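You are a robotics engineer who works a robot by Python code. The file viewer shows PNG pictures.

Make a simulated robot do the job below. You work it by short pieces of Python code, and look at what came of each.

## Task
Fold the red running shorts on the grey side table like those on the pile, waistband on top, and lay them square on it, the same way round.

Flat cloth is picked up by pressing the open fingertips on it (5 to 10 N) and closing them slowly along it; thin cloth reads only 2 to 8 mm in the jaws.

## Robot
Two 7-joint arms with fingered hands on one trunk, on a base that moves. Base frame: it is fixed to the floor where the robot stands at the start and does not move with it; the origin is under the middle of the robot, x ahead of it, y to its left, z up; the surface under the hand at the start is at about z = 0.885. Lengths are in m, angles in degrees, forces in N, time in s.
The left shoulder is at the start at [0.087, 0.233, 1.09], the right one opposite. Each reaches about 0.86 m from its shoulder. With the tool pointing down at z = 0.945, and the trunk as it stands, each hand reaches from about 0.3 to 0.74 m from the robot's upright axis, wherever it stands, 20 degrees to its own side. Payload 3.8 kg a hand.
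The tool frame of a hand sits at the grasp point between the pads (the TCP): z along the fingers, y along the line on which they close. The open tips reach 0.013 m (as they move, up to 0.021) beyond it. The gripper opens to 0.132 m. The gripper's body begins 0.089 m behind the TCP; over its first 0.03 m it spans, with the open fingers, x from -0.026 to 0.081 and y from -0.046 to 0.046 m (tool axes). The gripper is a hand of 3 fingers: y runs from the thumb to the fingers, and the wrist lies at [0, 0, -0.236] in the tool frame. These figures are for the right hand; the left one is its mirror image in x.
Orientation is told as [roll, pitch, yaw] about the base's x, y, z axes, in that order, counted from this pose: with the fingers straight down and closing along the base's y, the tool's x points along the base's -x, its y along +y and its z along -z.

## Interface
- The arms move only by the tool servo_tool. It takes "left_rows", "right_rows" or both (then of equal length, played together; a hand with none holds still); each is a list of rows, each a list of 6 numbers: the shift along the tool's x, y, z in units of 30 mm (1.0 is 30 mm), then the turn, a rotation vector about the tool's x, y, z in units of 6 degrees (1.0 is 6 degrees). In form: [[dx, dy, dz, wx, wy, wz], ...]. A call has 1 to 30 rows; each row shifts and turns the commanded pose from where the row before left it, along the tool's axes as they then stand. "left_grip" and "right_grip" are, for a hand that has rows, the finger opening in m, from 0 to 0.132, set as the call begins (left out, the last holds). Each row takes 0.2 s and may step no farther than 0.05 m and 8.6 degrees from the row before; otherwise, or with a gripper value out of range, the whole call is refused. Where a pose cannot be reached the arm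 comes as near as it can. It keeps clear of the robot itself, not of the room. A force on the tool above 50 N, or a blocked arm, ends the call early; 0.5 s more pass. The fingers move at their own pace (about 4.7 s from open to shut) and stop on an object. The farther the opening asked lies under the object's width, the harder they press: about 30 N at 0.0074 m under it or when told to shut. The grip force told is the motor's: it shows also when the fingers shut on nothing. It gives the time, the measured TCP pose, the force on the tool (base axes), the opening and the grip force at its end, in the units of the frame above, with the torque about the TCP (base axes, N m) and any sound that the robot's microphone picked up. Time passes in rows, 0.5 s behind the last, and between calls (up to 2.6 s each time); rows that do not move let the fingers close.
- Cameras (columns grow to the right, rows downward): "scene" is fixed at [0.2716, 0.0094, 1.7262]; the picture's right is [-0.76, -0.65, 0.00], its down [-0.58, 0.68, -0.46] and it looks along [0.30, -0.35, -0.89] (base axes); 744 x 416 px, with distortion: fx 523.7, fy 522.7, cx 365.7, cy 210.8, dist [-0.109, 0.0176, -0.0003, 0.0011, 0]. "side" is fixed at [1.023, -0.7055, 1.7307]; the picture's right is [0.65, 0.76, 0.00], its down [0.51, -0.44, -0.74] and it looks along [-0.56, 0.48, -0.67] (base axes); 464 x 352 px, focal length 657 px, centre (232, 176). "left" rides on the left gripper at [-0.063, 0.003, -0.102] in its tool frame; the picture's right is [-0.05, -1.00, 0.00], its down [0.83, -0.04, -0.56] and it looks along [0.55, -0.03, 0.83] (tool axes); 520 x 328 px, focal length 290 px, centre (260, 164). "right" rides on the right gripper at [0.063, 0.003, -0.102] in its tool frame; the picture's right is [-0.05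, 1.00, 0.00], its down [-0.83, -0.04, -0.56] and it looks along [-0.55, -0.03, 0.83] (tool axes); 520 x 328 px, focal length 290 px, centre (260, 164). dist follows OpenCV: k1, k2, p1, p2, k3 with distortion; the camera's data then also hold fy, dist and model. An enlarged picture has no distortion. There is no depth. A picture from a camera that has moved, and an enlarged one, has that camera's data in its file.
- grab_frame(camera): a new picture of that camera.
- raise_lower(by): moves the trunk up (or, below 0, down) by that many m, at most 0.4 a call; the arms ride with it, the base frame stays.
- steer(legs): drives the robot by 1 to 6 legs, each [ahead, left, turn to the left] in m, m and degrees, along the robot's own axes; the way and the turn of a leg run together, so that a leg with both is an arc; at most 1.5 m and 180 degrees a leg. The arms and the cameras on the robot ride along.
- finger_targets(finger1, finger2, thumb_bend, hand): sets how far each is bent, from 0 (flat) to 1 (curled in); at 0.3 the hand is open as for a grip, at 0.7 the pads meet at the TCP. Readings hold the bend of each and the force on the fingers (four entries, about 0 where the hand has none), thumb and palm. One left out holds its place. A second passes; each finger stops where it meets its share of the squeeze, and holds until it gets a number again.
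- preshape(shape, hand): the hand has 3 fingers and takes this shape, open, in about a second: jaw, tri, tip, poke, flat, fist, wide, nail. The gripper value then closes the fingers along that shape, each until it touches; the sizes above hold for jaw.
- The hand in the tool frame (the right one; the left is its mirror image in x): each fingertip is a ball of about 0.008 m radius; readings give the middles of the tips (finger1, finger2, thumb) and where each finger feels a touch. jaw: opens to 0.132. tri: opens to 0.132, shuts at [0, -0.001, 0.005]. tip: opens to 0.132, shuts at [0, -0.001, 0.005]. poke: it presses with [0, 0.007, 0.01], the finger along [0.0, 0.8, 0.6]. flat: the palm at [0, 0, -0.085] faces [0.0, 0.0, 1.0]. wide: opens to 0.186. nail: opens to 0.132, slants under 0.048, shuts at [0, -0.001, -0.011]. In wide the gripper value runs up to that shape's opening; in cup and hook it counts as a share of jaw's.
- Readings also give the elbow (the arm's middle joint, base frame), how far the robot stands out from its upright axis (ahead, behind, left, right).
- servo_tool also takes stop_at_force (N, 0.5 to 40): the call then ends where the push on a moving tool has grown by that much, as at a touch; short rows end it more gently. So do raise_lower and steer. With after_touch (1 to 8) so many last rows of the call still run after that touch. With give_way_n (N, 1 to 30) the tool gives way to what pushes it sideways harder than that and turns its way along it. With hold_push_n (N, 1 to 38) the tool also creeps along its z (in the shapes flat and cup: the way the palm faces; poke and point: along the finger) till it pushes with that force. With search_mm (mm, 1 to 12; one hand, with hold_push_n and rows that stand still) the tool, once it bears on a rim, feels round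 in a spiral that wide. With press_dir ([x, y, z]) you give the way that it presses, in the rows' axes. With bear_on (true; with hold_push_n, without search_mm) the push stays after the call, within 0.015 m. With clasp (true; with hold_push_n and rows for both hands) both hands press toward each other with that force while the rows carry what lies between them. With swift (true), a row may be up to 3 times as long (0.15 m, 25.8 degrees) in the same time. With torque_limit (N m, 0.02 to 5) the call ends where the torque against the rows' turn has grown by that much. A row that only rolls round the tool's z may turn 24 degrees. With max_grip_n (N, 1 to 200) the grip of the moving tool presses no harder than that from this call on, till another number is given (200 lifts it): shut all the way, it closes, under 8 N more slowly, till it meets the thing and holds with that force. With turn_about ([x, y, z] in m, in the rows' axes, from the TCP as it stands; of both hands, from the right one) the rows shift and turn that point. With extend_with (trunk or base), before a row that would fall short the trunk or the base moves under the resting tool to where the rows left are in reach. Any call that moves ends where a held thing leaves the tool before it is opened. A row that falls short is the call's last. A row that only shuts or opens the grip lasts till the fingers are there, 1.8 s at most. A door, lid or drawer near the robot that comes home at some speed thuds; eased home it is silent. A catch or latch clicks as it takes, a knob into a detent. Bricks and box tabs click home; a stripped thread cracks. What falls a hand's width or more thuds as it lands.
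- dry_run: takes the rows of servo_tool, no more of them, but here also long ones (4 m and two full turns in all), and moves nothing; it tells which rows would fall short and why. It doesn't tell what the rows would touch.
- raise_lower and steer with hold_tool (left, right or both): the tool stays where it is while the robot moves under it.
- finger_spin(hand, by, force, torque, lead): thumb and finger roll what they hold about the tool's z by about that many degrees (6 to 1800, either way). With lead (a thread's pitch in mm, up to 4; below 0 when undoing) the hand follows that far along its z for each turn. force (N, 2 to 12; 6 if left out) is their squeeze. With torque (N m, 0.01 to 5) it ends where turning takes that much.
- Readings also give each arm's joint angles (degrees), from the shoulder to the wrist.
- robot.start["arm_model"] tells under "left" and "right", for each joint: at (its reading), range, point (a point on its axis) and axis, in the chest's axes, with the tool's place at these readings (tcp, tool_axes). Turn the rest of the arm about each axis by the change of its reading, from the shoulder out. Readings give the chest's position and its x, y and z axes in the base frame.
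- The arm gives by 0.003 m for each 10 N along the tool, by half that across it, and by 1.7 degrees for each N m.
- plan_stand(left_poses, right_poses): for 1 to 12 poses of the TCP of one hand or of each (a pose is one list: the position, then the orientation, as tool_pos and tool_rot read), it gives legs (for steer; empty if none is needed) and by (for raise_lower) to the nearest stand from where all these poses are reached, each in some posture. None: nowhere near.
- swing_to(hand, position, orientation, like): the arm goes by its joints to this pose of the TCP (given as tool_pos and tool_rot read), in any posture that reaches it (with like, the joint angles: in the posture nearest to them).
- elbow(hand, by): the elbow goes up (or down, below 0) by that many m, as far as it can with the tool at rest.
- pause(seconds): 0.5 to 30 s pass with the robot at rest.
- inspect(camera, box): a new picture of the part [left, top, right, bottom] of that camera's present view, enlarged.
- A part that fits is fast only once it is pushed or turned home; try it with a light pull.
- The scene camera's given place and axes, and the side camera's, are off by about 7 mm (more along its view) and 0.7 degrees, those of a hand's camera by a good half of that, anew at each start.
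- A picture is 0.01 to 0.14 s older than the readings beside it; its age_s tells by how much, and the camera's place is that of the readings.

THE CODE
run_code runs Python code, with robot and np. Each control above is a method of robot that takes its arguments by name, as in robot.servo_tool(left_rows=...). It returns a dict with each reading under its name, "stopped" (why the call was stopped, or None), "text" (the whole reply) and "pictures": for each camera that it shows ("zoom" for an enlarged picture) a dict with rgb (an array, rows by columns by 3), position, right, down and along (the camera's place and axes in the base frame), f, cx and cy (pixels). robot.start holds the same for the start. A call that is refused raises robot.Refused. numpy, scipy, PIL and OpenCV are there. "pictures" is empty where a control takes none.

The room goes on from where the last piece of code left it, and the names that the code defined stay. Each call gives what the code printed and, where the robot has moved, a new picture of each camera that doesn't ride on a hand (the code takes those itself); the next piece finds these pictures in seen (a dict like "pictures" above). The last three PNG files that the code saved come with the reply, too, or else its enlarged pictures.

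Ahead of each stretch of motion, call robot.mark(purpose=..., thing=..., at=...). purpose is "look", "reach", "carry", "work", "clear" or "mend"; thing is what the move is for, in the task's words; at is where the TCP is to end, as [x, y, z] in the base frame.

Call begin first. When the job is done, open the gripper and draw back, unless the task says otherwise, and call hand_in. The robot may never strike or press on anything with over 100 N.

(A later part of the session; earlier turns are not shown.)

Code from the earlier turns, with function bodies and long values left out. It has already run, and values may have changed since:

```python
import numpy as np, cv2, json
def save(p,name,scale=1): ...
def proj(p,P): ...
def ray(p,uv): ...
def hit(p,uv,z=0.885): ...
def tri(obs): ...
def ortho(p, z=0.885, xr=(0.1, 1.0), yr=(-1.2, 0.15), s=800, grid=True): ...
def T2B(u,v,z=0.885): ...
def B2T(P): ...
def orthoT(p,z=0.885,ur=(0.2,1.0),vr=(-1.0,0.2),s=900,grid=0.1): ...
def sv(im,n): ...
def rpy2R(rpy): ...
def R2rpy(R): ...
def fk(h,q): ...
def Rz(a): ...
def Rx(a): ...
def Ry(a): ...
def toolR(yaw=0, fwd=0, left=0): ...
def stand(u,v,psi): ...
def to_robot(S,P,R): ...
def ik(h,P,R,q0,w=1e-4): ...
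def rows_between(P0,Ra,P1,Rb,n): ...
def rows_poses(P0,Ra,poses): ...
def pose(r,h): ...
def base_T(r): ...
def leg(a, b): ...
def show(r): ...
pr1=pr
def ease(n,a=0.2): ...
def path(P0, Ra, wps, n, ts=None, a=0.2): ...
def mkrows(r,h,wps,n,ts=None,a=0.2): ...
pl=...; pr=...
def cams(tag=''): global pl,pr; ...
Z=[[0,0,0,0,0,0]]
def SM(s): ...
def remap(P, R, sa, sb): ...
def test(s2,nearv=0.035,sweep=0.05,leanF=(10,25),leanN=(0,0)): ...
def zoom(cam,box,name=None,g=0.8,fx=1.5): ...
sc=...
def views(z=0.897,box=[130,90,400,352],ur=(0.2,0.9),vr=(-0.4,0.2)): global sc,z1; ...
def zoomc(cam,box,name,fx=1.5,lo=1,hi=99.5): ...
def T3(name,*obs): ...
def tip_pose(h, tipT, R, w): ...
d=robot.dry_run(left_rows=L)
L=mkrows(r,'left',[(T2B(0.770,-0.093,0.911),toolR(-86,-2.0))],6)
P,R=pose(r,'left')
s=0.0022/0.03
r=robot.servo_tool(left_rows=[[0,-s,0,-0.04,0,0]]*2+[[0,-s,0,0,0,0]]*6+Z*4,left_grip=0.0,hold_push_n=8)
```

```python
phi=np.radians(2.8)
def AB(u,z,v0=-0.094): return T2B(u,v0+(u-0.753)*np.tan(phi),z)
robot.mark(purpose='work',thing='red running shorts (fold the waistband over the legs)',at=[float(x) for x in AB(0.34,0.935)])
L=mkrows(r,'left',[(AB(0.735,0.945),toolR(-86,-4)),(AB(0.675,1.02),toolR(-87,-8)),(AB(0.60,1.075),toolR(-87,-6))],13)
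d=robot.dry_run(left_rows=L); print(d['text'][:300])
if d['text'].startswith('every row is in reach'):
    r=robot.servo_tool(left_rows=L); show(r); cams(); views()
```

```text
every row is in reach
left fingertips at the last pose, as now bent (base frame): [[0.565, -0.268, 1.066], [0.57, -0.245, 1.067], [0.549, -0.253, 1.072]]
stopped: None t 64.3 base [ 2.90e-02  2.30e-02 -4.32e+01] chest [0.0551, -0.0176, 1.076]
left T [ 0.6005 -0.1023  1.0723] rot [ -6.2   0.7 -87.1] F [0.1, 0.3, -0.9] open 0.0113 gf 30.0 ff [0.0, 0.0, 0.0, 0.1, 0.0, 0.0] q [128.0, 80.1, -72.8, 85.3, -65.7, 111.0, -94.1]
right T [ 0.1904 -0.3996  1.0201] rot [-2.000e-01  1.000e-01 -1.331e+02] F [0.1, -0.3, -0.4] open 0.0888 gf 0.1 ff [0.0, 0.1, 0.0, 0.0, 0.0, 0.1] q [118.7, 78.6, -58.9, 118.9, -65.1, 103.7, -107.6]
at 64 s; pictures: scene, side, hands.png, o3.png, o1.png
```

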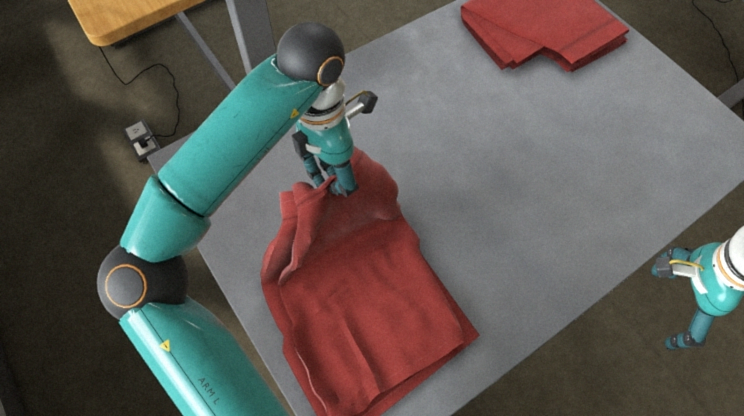

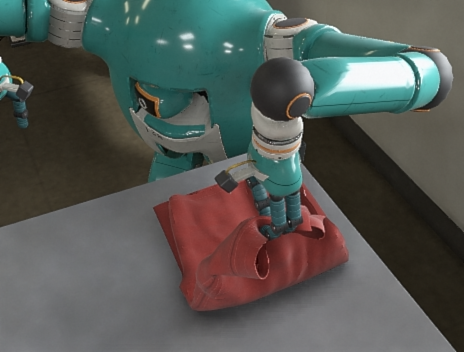

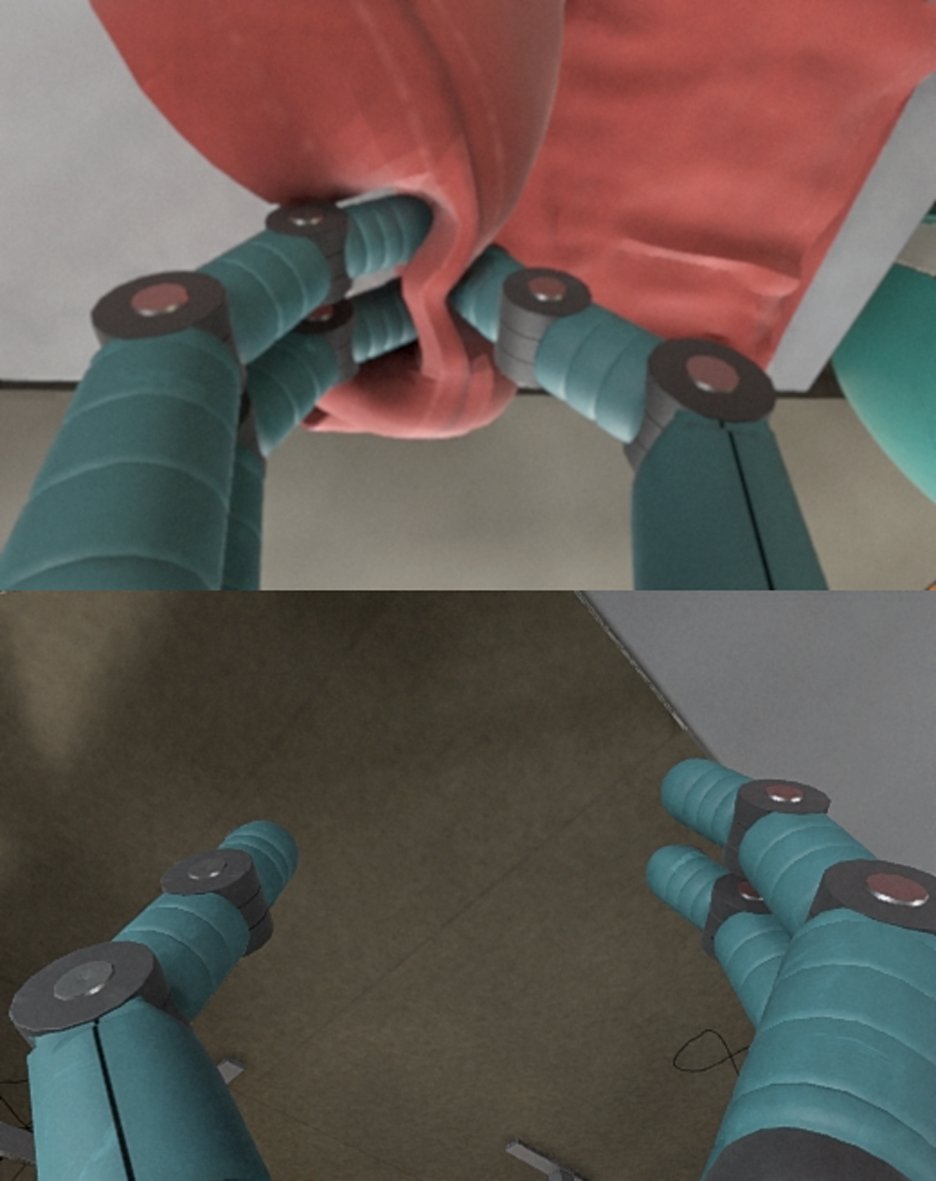

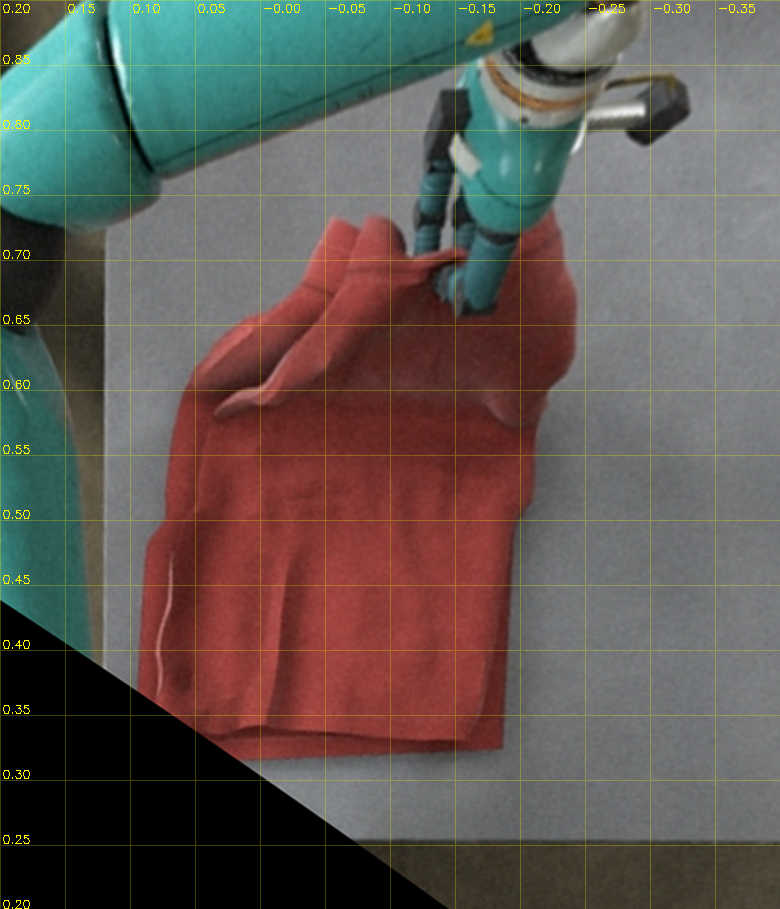

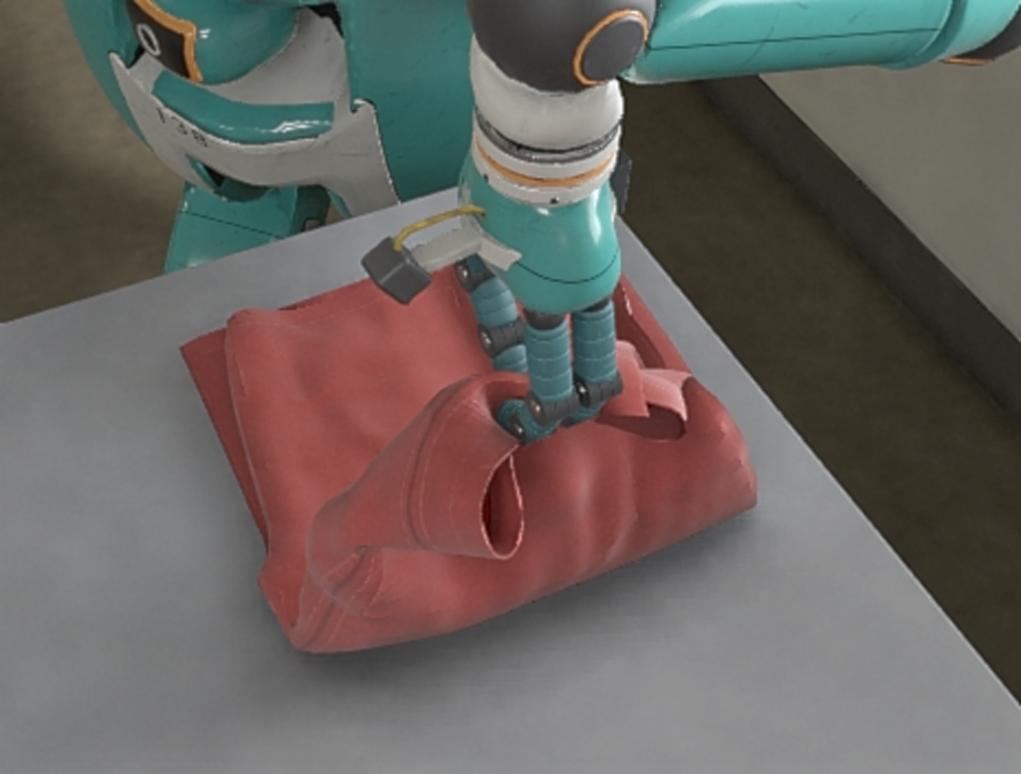

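```python
s4=np.array([-0.17,-0.085,0.0])
L=mkrows(r,'left',[(AB(0.54,1.098),toolR(-87,10)),(AB(0.475,1.078),toolR(-87,28))],9)
# test the later poses as seen from the next stand
sN=base_T(r); P,R=pose(r,'left'); seq=[]
for wv,n in [((AB(0.475,1.078),toolR(-87,28)),5),(remap(AB(0.475,1.078),toolR(-87,28),sN,s4),8),(remap(AB(0.345,0.95),toolR(-87,62),sN,s4),8),(remap(AB(0.27,0.97),toolR(-87,62),sN,s4),3),(remap(AB(0.51,0.905,0.03),toolR(-87,0),sN,s4),6)]:
    seq+=rows_between(P,R,wv[0],wv[1],n); P,R=wv
d=robot.dry_run(left_rows=seq); print(d['text'][:400])
if d['text'].startswith('every row is in reach'):
    r=robot.servo_tool(left_rows=L); show(r)
    r=robot.steer(legs=[leg(base_T(r),s4)],hold_tool='left'); show(r); cams(); views()
```

```text
every row is in reach
left fingertips at the last pose, as now bent (base frame): [[0.478, -0.526, 0.901], [0.498, -0.513, 0.901], [0.477, -0.504, 0.904]]
stopped: None t 66.7 base [ 2.90e-02  2.30e-02 -4.32e+01] chest [0.0549, -0.0173, 1.0767]
left T [ 0.4751 -0.1067  1.0778] rot [ 27.4  -1.4 -87.4] F [0.7, 0.0, -0.9] open 0.0106 gf 29.6 ff [0.0, 0.0, 0.0, 0.1, 0.0, 0.0] q [146.7, 74.9, -80.1, 126.6, -74.7, 108.0, -53.9]
right T [ 0.1905 -0.3994  1.0201] rot [-2.000e-01  1.000e-01 -1.331e+02] F [0.0, 0.0, -0.4] open 0.0888 gf 0.1 ff [0.0, 0.0, 0.0, 0.0, 0.1, 0.0] q [118.5, 78.6, -59.0, 119.0, -65.3, 103.5, -107.6]
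stopped: None t 73.3 base [-0.17  -0.085 -0.5  ] chest [-0.1471, -0.0463, 1.0768]
left T [ 0.4756 -0.1093  1.0777] rot [ 27.7  -1.3 -87.5] F [0.3, 0.2, -1.0] open 0.0106 gf 29.7 ff [0.0, 0.0, 0.0, 0.1, 0.1, 0.0] q [138.9, 34.0, -80.5, 65.3, -92.3, 87.0, -115.2]
right T [ 0.2377 -0.2829  1.0199] rot [ -0.2   0.1 -90.2] F [-0.1, 0.5, -0.6] open 0.0888 gf 0.0 ff [0.0, 0.0, 0.0, 0.1, 0.0, 0.0] q [118.5, 78.6, -59.0, 119.0, -65.3, 103.5, -107.6]
at 74 s; pictures: scene, side, hands.png, o3.png, o1.png
```

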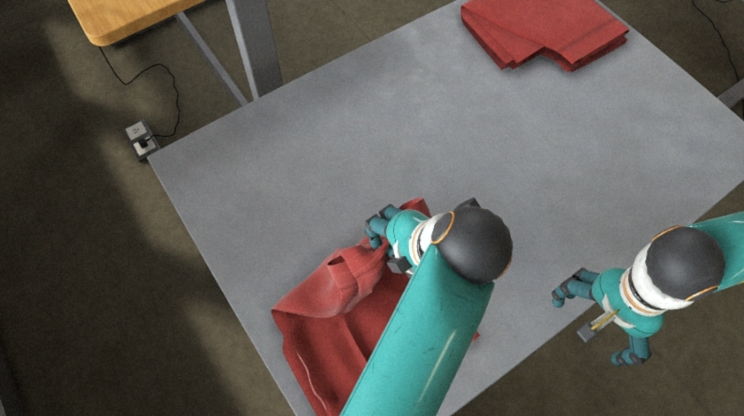

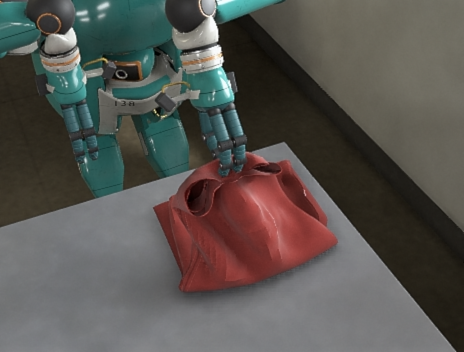

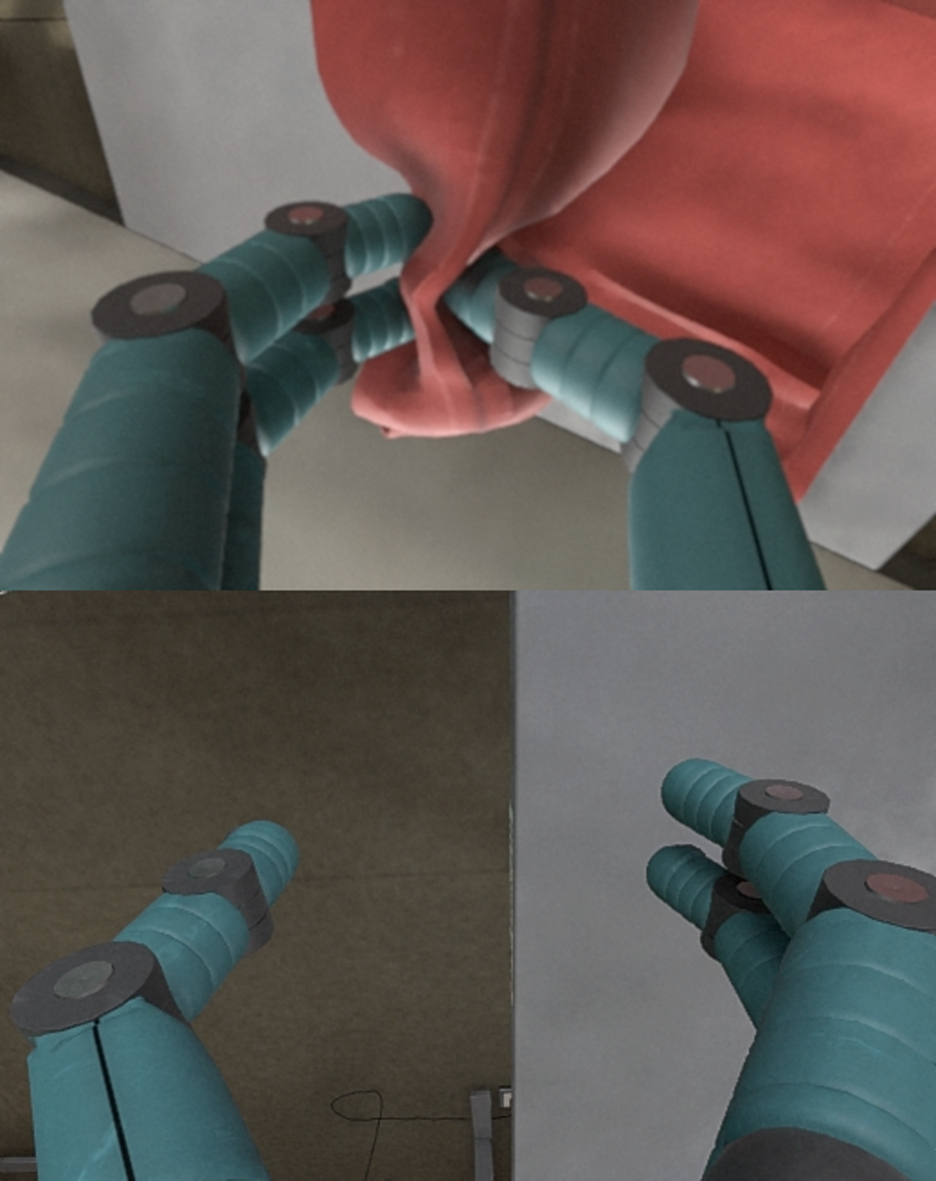

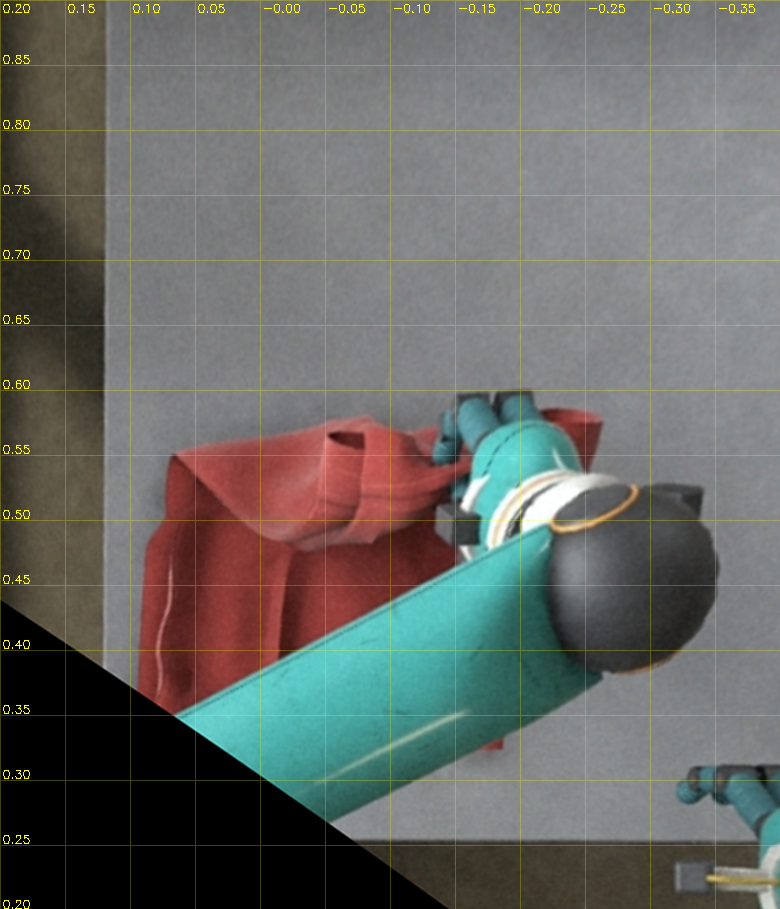

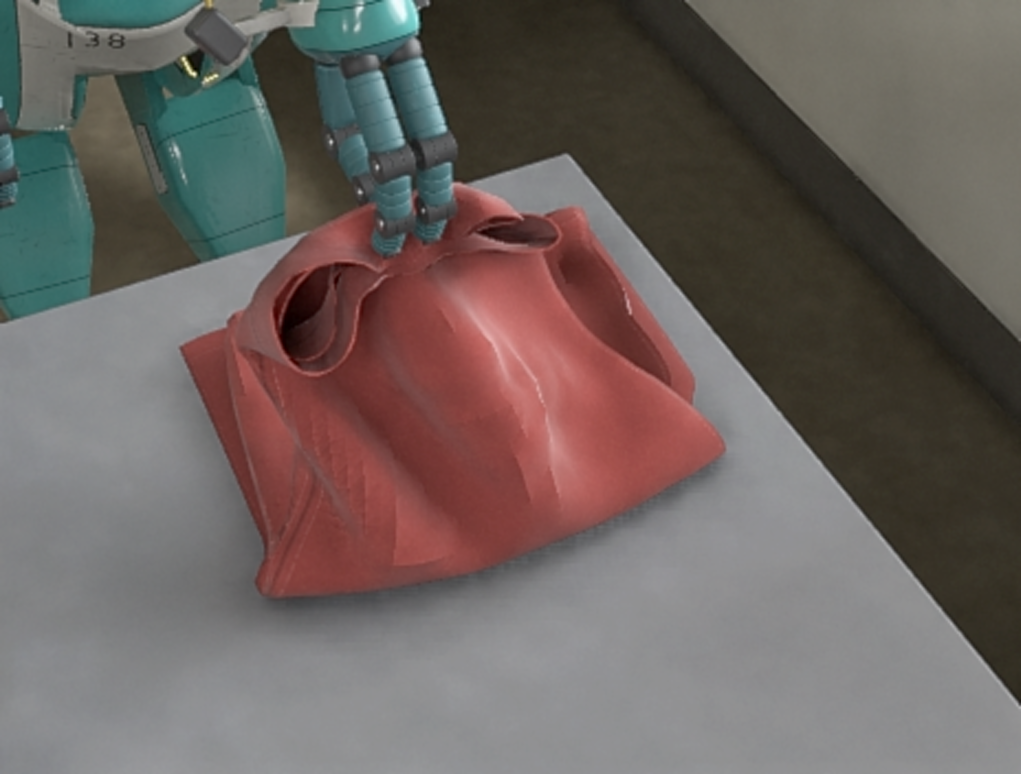

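```python
L=mkrows(r,'left',[(AB(0.41,1.03),toolR(-87,48)),(AB(0.345,0.962),toolR(-87,65))],13)
Rr=mkrows(r,'right',[(T2B(0.29,-0.36,1.01),toolR(-90))],13)
d=robot.dry_run(left_rows=L,right_rows=Rr); print(d['text'][:400])
if d['text'].startswith('every row is in reach'):
    r=robot.servo_tool(left_rows=L,right_rows=Rr); show(r); cams(); views(z=0.905,ur=(0.15,0.65))
```

```text
every row is in reach
left fingertips at the last pose, as now bent (base frame): [[0.31, -0.213, 0.974], [0.316, -0.19, 0.973], [0.303, -0.2, 0.958]]
right fingertips at the last pose, as now bent (base frame): [[0.241, -0.426, 1.005], [0.235, -0.449, 1.005], [0.134, -0.409, 1.006]]
stopped: None t 76.8 base [-0.17  -0.085 -0.5  ] chest [-0.1472, -0.0465, 1.0771]
left T [ 0.345  -0.1141  0.962 ] rot [ 64.7  -2.6 -88.9] F [1.1, 0.1, -0.6] open 0.0103 gf 30.2 ff [0.1, 0.0, 0.1, 0.0, 0.1, 0.0] q [136.0, 32.6, -99.5, 124.7, -137.6, 98.5, -50.3]
right T [ 0.2896 -0.361   1.01  ] rot [  0.    0.1 -90.3] F [0.2, 0.1, -0.8] open 0.0888 gf 0.1 ff [0.1, 0.1, 0.0, 0.0, 0.0, 0.0] q [112.0, 85.0, -58.6, 108.8, -71.4, 104.7, -126.1]
at 80 s; pictures: scene, side, hands.png, o3.png, o1.png
```

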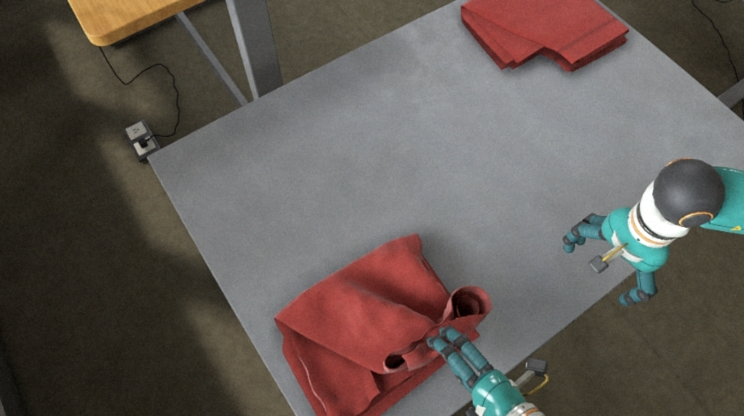

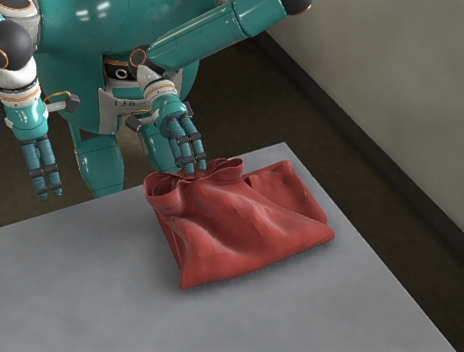

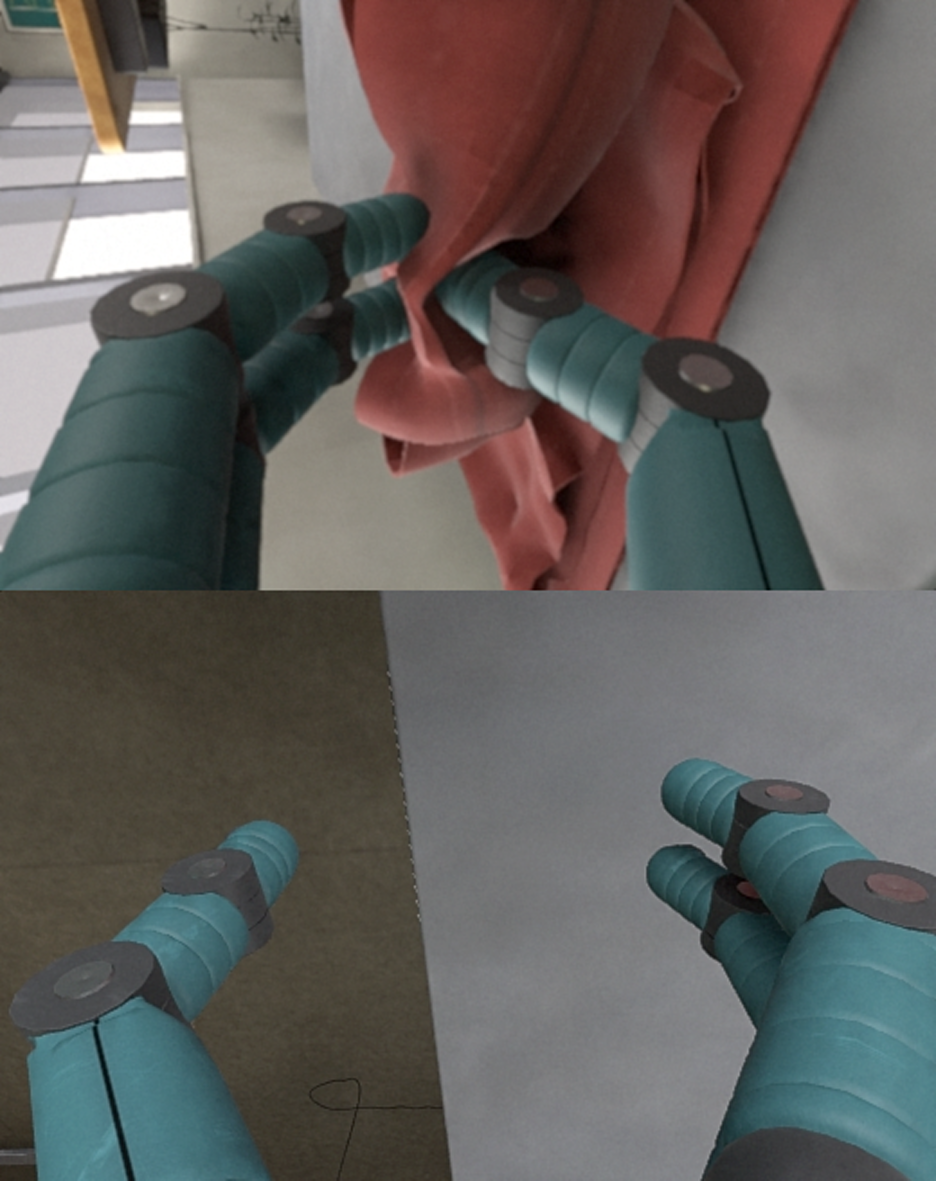

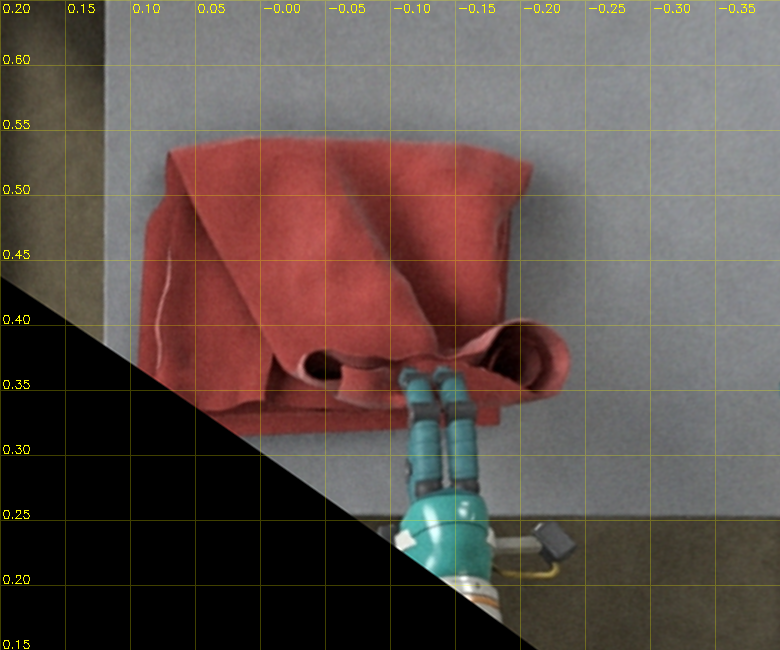

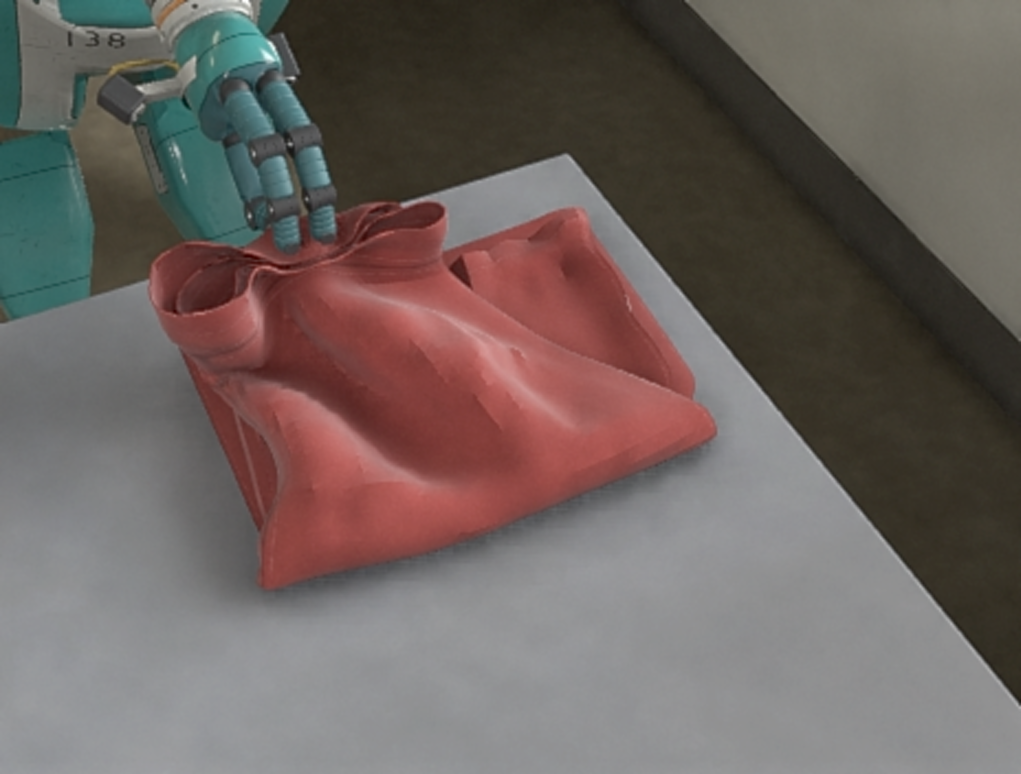

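```python
L=mkrows(r,'left',[(T2B(0.308,-0.115,0.948),toolR(-85,61))],7)
d=robot.dry_run(left_rows=L); print(d['text'][:400])
if d['text'].startswith('every row is in reach'):
    r=robot.servo_tool(left_rows=L); show(r); cams(); views(z=0.905,ur=(0.15,0.65))
```

```text
every row is in reach
left fingertips at the last pose, as now bent (base frame): [[0.276, -0.204, 0.96], [0.281, -0.181, 0.958], [0.266, -0.191, 0.945]]
stopped: None t 81.5 base [-0.17  -0.085 -0.5  ] chest [-0.1472, -0.0465, 1.0771]
left T [ 0.3086 -0.1157  0.9482] rot [ 61.2  -4.7 -87.2] F [1.1, -0.2, -0.9] open 0.0103 gf 29.6 ff [0.1, 0.1, 0.1, 0.1, 0.1, 0.1] q [138.0, 29.7, -99.4, 128.2, -131.8, 100.1, -42.2]
right T [ 0.2895 -0.361   1.0102] rot [  0.1   0.  -90.2] F [-0.2, 0.1, -0.9] open 0.0888 gf 0.0 ff [0.0, 0.0, 0.1, 0.0, 0.0, 0.0] q [112.0, 85.0, -58.6, 108.8, -71.4, 104.7, -126.1]
at 84 s; pictures: scene, side, hands.png, o3.png, o1.png
```

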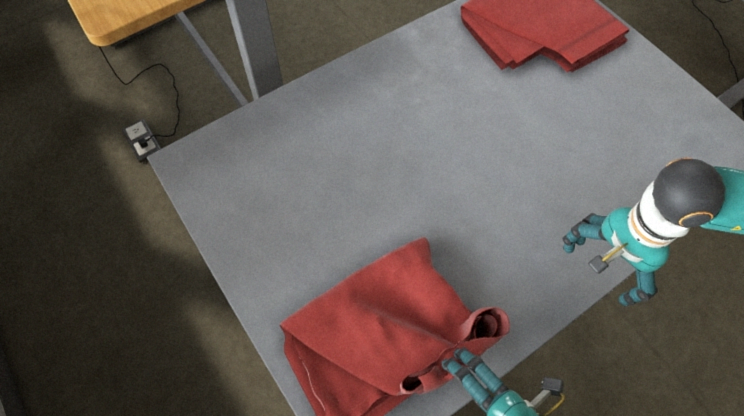

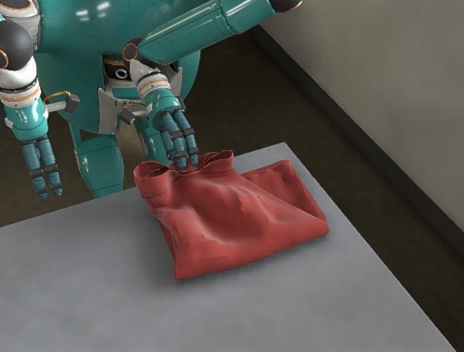

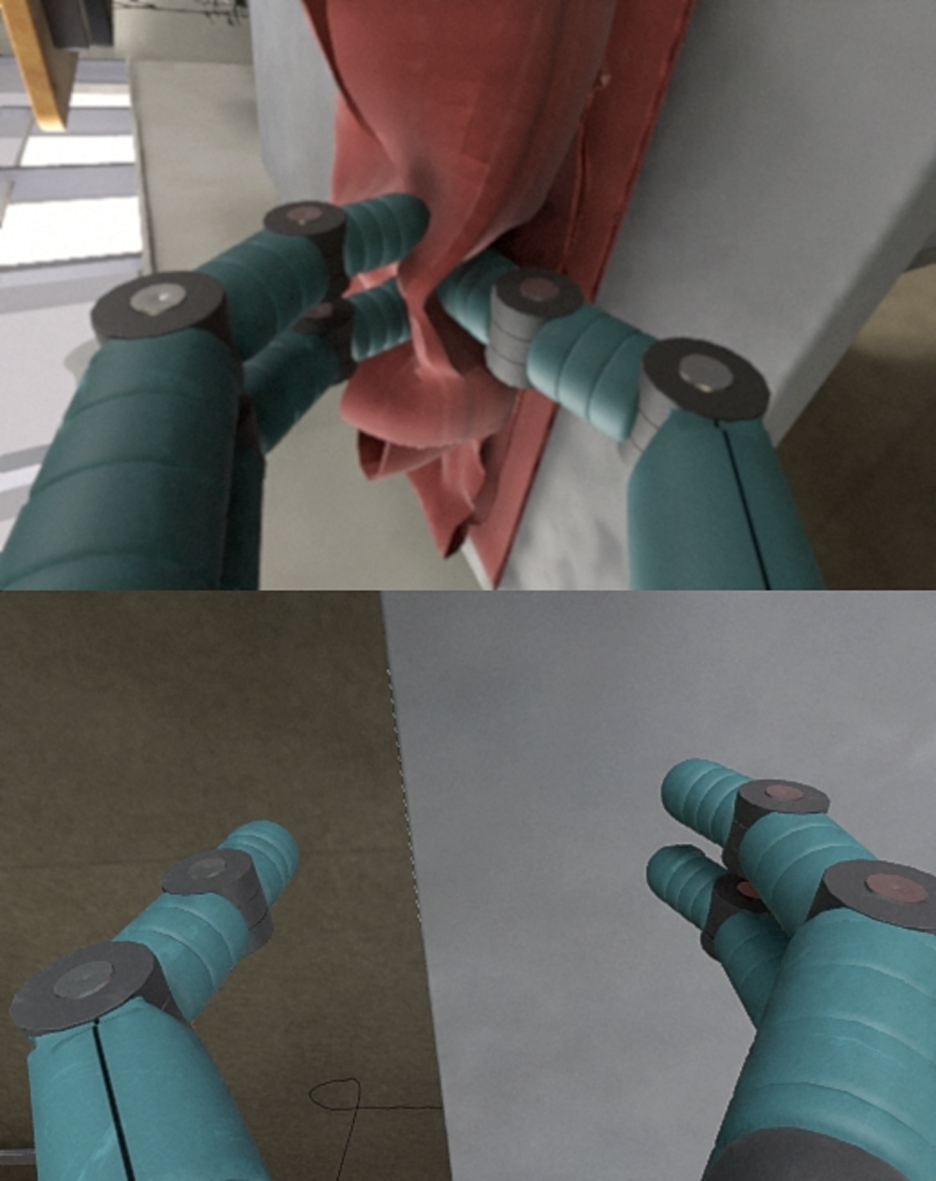

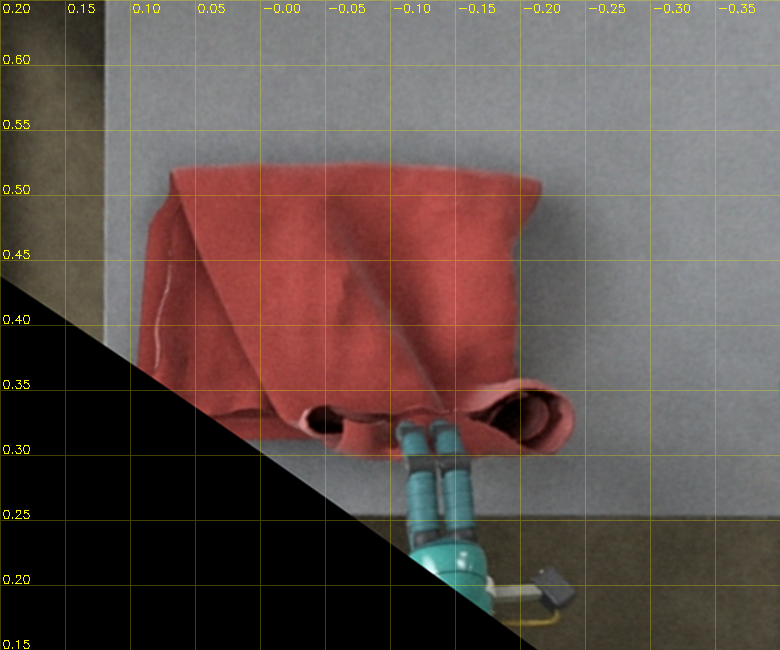

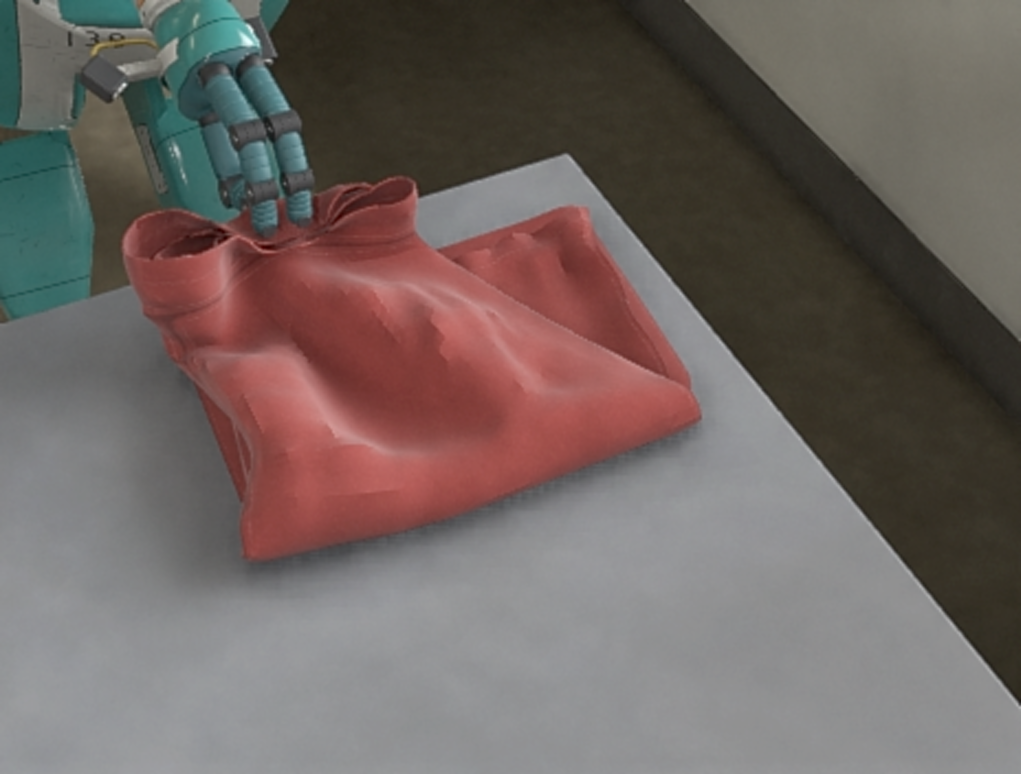

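```python
robot.mark(purpose='clear',thing='red running shorts',at=[float(x) for x in T2B(0.235,-0.11,0.985)])
L=mkrows(r,'left',[(T2B(0.305,-0.115,0.956),toolR(-85,58)),(T2B(0.262,-0.115,0.957),toolR(-87,44)),(T2B(0.235,-0.11,0.985),toolR(-88,30))],14,ts=[0.3,0.7,1])
d=robot.dry_run(left_rows=L); print(d['text'][:400])
if d['text'].startswith('every row is in reach'):
    r=robot.servo_tool(left_rows=L,left_grip=0.055); show(r); cams(); views(z=0.905,ur=(0.15,0.65))
```

```text
every row is in reach
left fingertips at the last pose, as now bent (base frame): [[0.21, -0.181, 0.989], [0.215, -0.158, 0.989], [0.196, -0.166, 0.983]]
stopped: None t 88.3 base [-0.17  -0.085 -0.5  ] chest [-0.1473, -0.0466, 1.0771]
left T [ 0.2339 -0.1096  0.9849] rot [ 30.   -0.7 -88.3] F [0.3, -0.1, -0.2] open 0.0554 gf 0.0 ff [0.0, 0.1, 0.0, 0.0, 0.0, 0.0] q [139.8, 40.0, -79.5, 124.6, -93.4, 91.3, -62.8]
right T [ 0.2894 -0.3611  1.0102] rot [  0.1   0.1 -90.2] F [-0.3, 0.0, -0.6] open 0.0888 gf 0.0 ff [0.1, 0.2, 0.0, 0.0, 0.0, 0.0] q [112.0, 85.0, -58.6, 108.8, -71.4, 104.7, -126.1]
at 88 s; pictures: scene, side, hands.png, o3.png, o1.png
```

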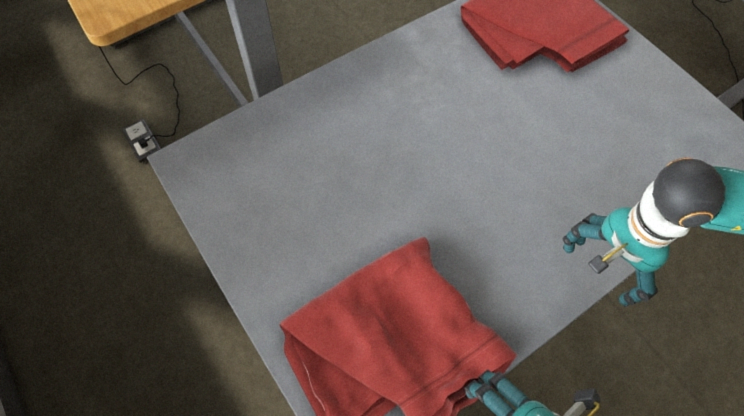

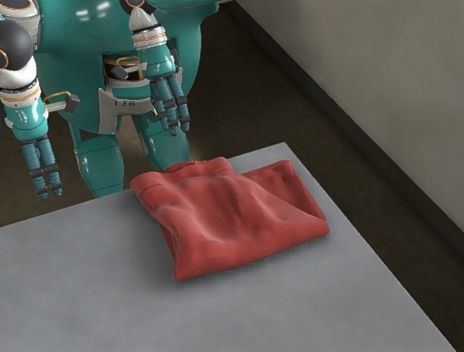

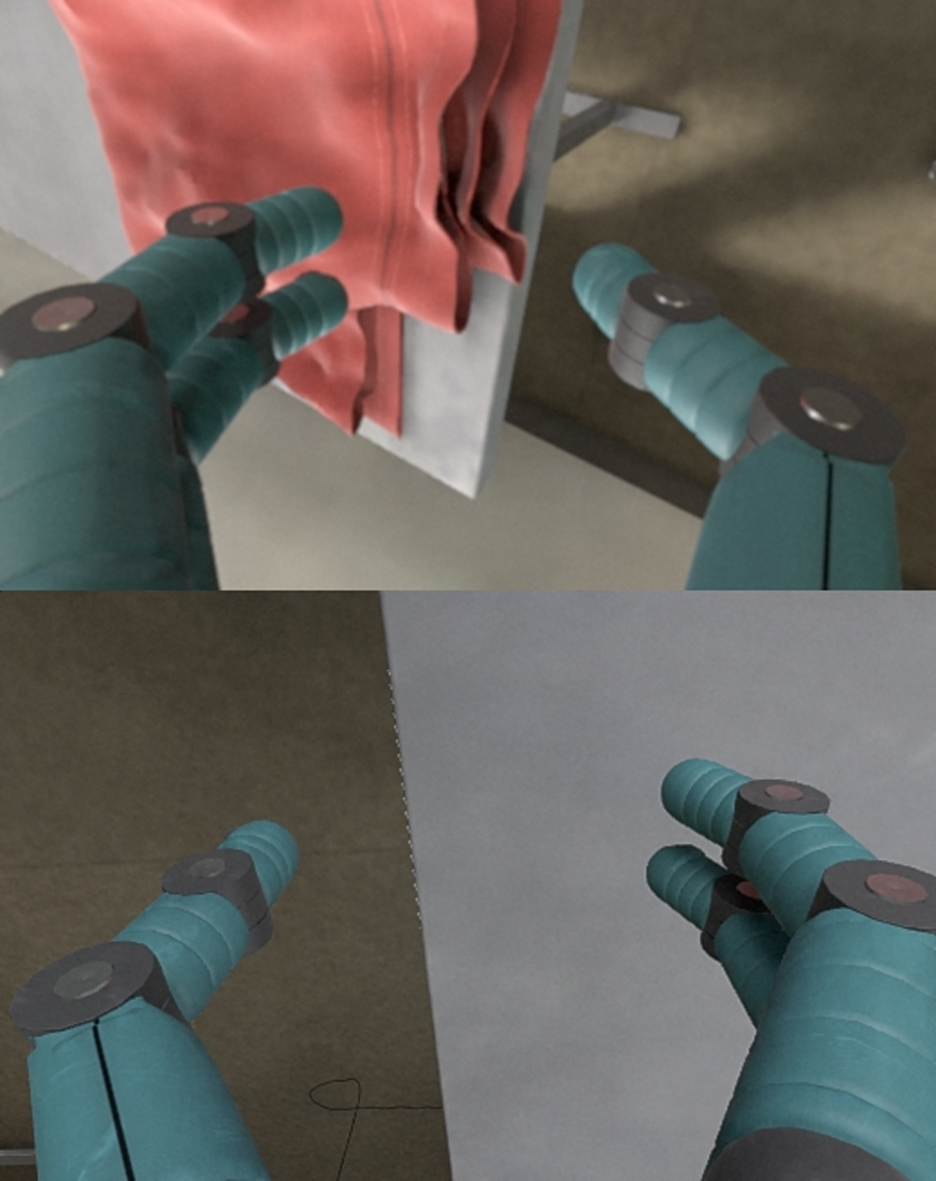

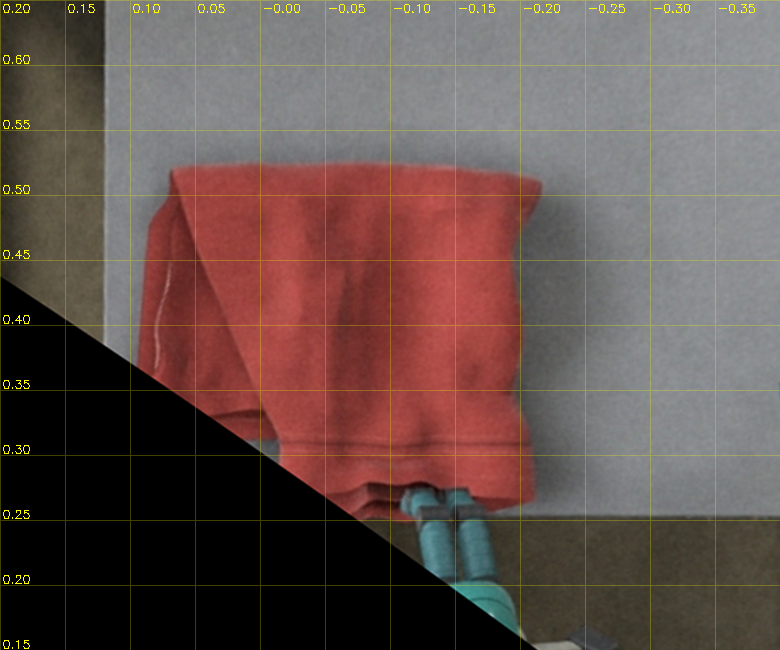

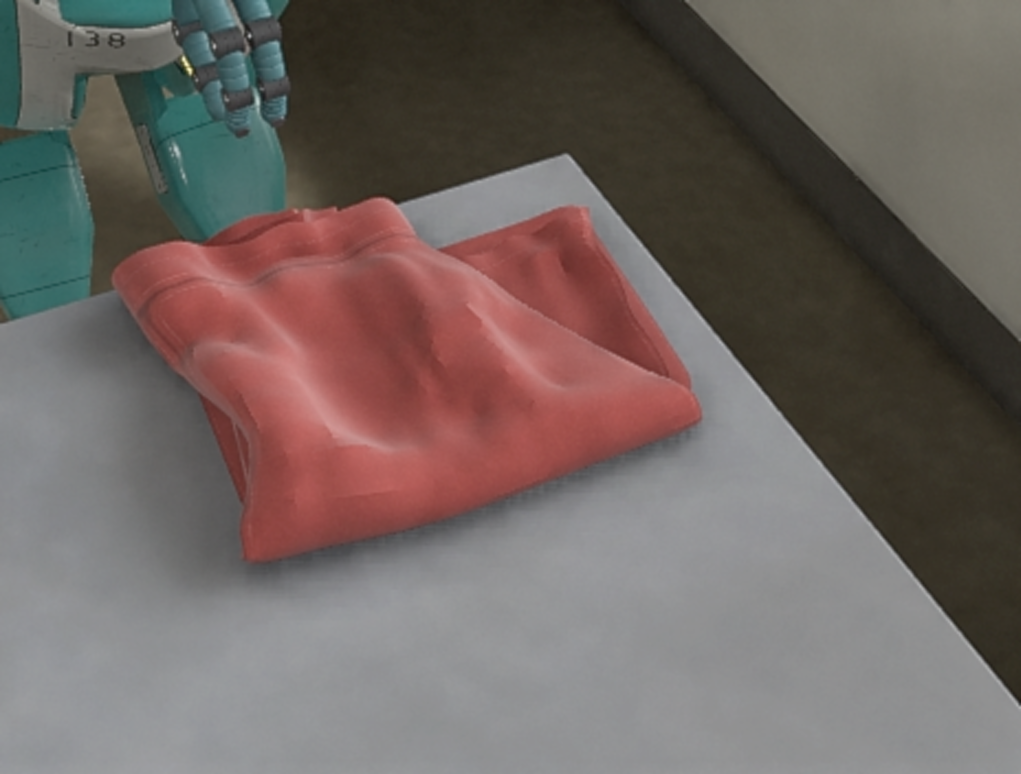

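```python
sc_b=sc
def P6(P,R): return [float(x) for x in list(P)+list(R2rpy(R))]
def apply_legs(s,legs):
    s=np.array(s,float)
    for a,b,t in legs:
        th=np.radians(t); d=np.array([a,b])
        if abs(th)>1e-6: d=np.array([[np.sin(th),-(1-np.cos(th))],[1-np.cos(th),np.sin(th)]])@d/th
        s[:2]+=Rz(s[2])[:2,:2]@d; s[2]+=t
    return s
for f in (45,20,0,-25):
    q=robot.plan_stand(left_poses=[P6(T2B(0.87,-0.65,0.965),toolR(-90,f)),P6(T2B(0.66,-0.65,1.17),toolR(-90,max(f,15)))],right_poses=[P6(T2B(0.87,-0.845,0.965),toolR(-90,f)),P6(T2B(0.66,-0.845,1.17),toolR(-90,max(f,15)))])
    print(f,q['text'].replace('\n',' '), apply_legs(base_T(r),q['legs']).round(2) if q.get('legs') is not None else None)
a=orthoT(pr1,z=0.0,ur=(-1.0,2.2),vr=(-3.0,0.0),s=200,grid=0.5); b=orthoT(pr,z=0.0,ur=(-1.0,2.2),vr=(-3.0,0.0),s=200,grid=0.5); c=orthoT(sc,z=0.0,ur=(-1.0,2.2),vr=(-3.0,0.0),s=200,grid=0.5)
sv(np.clip((np.hstack([a,b,c])/255.)**0.6*255,0,255).astype(np.uint8),'o1.png')
```

```text
45 legs: [[0.3, -0.6, 0.0]] by: 0.1 [ 0.12 -0.69 -0.5 ]
20 legs: [[0.75, -1.125, 0.0], [0.0, 0.0, 60.0]] by: 0.1 [ 0.57 -1.22 59.5 ]
0 legs: None by: None None
-25 legs: None by: None None
at 88 s; pictures: scene, side, o1.png
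```

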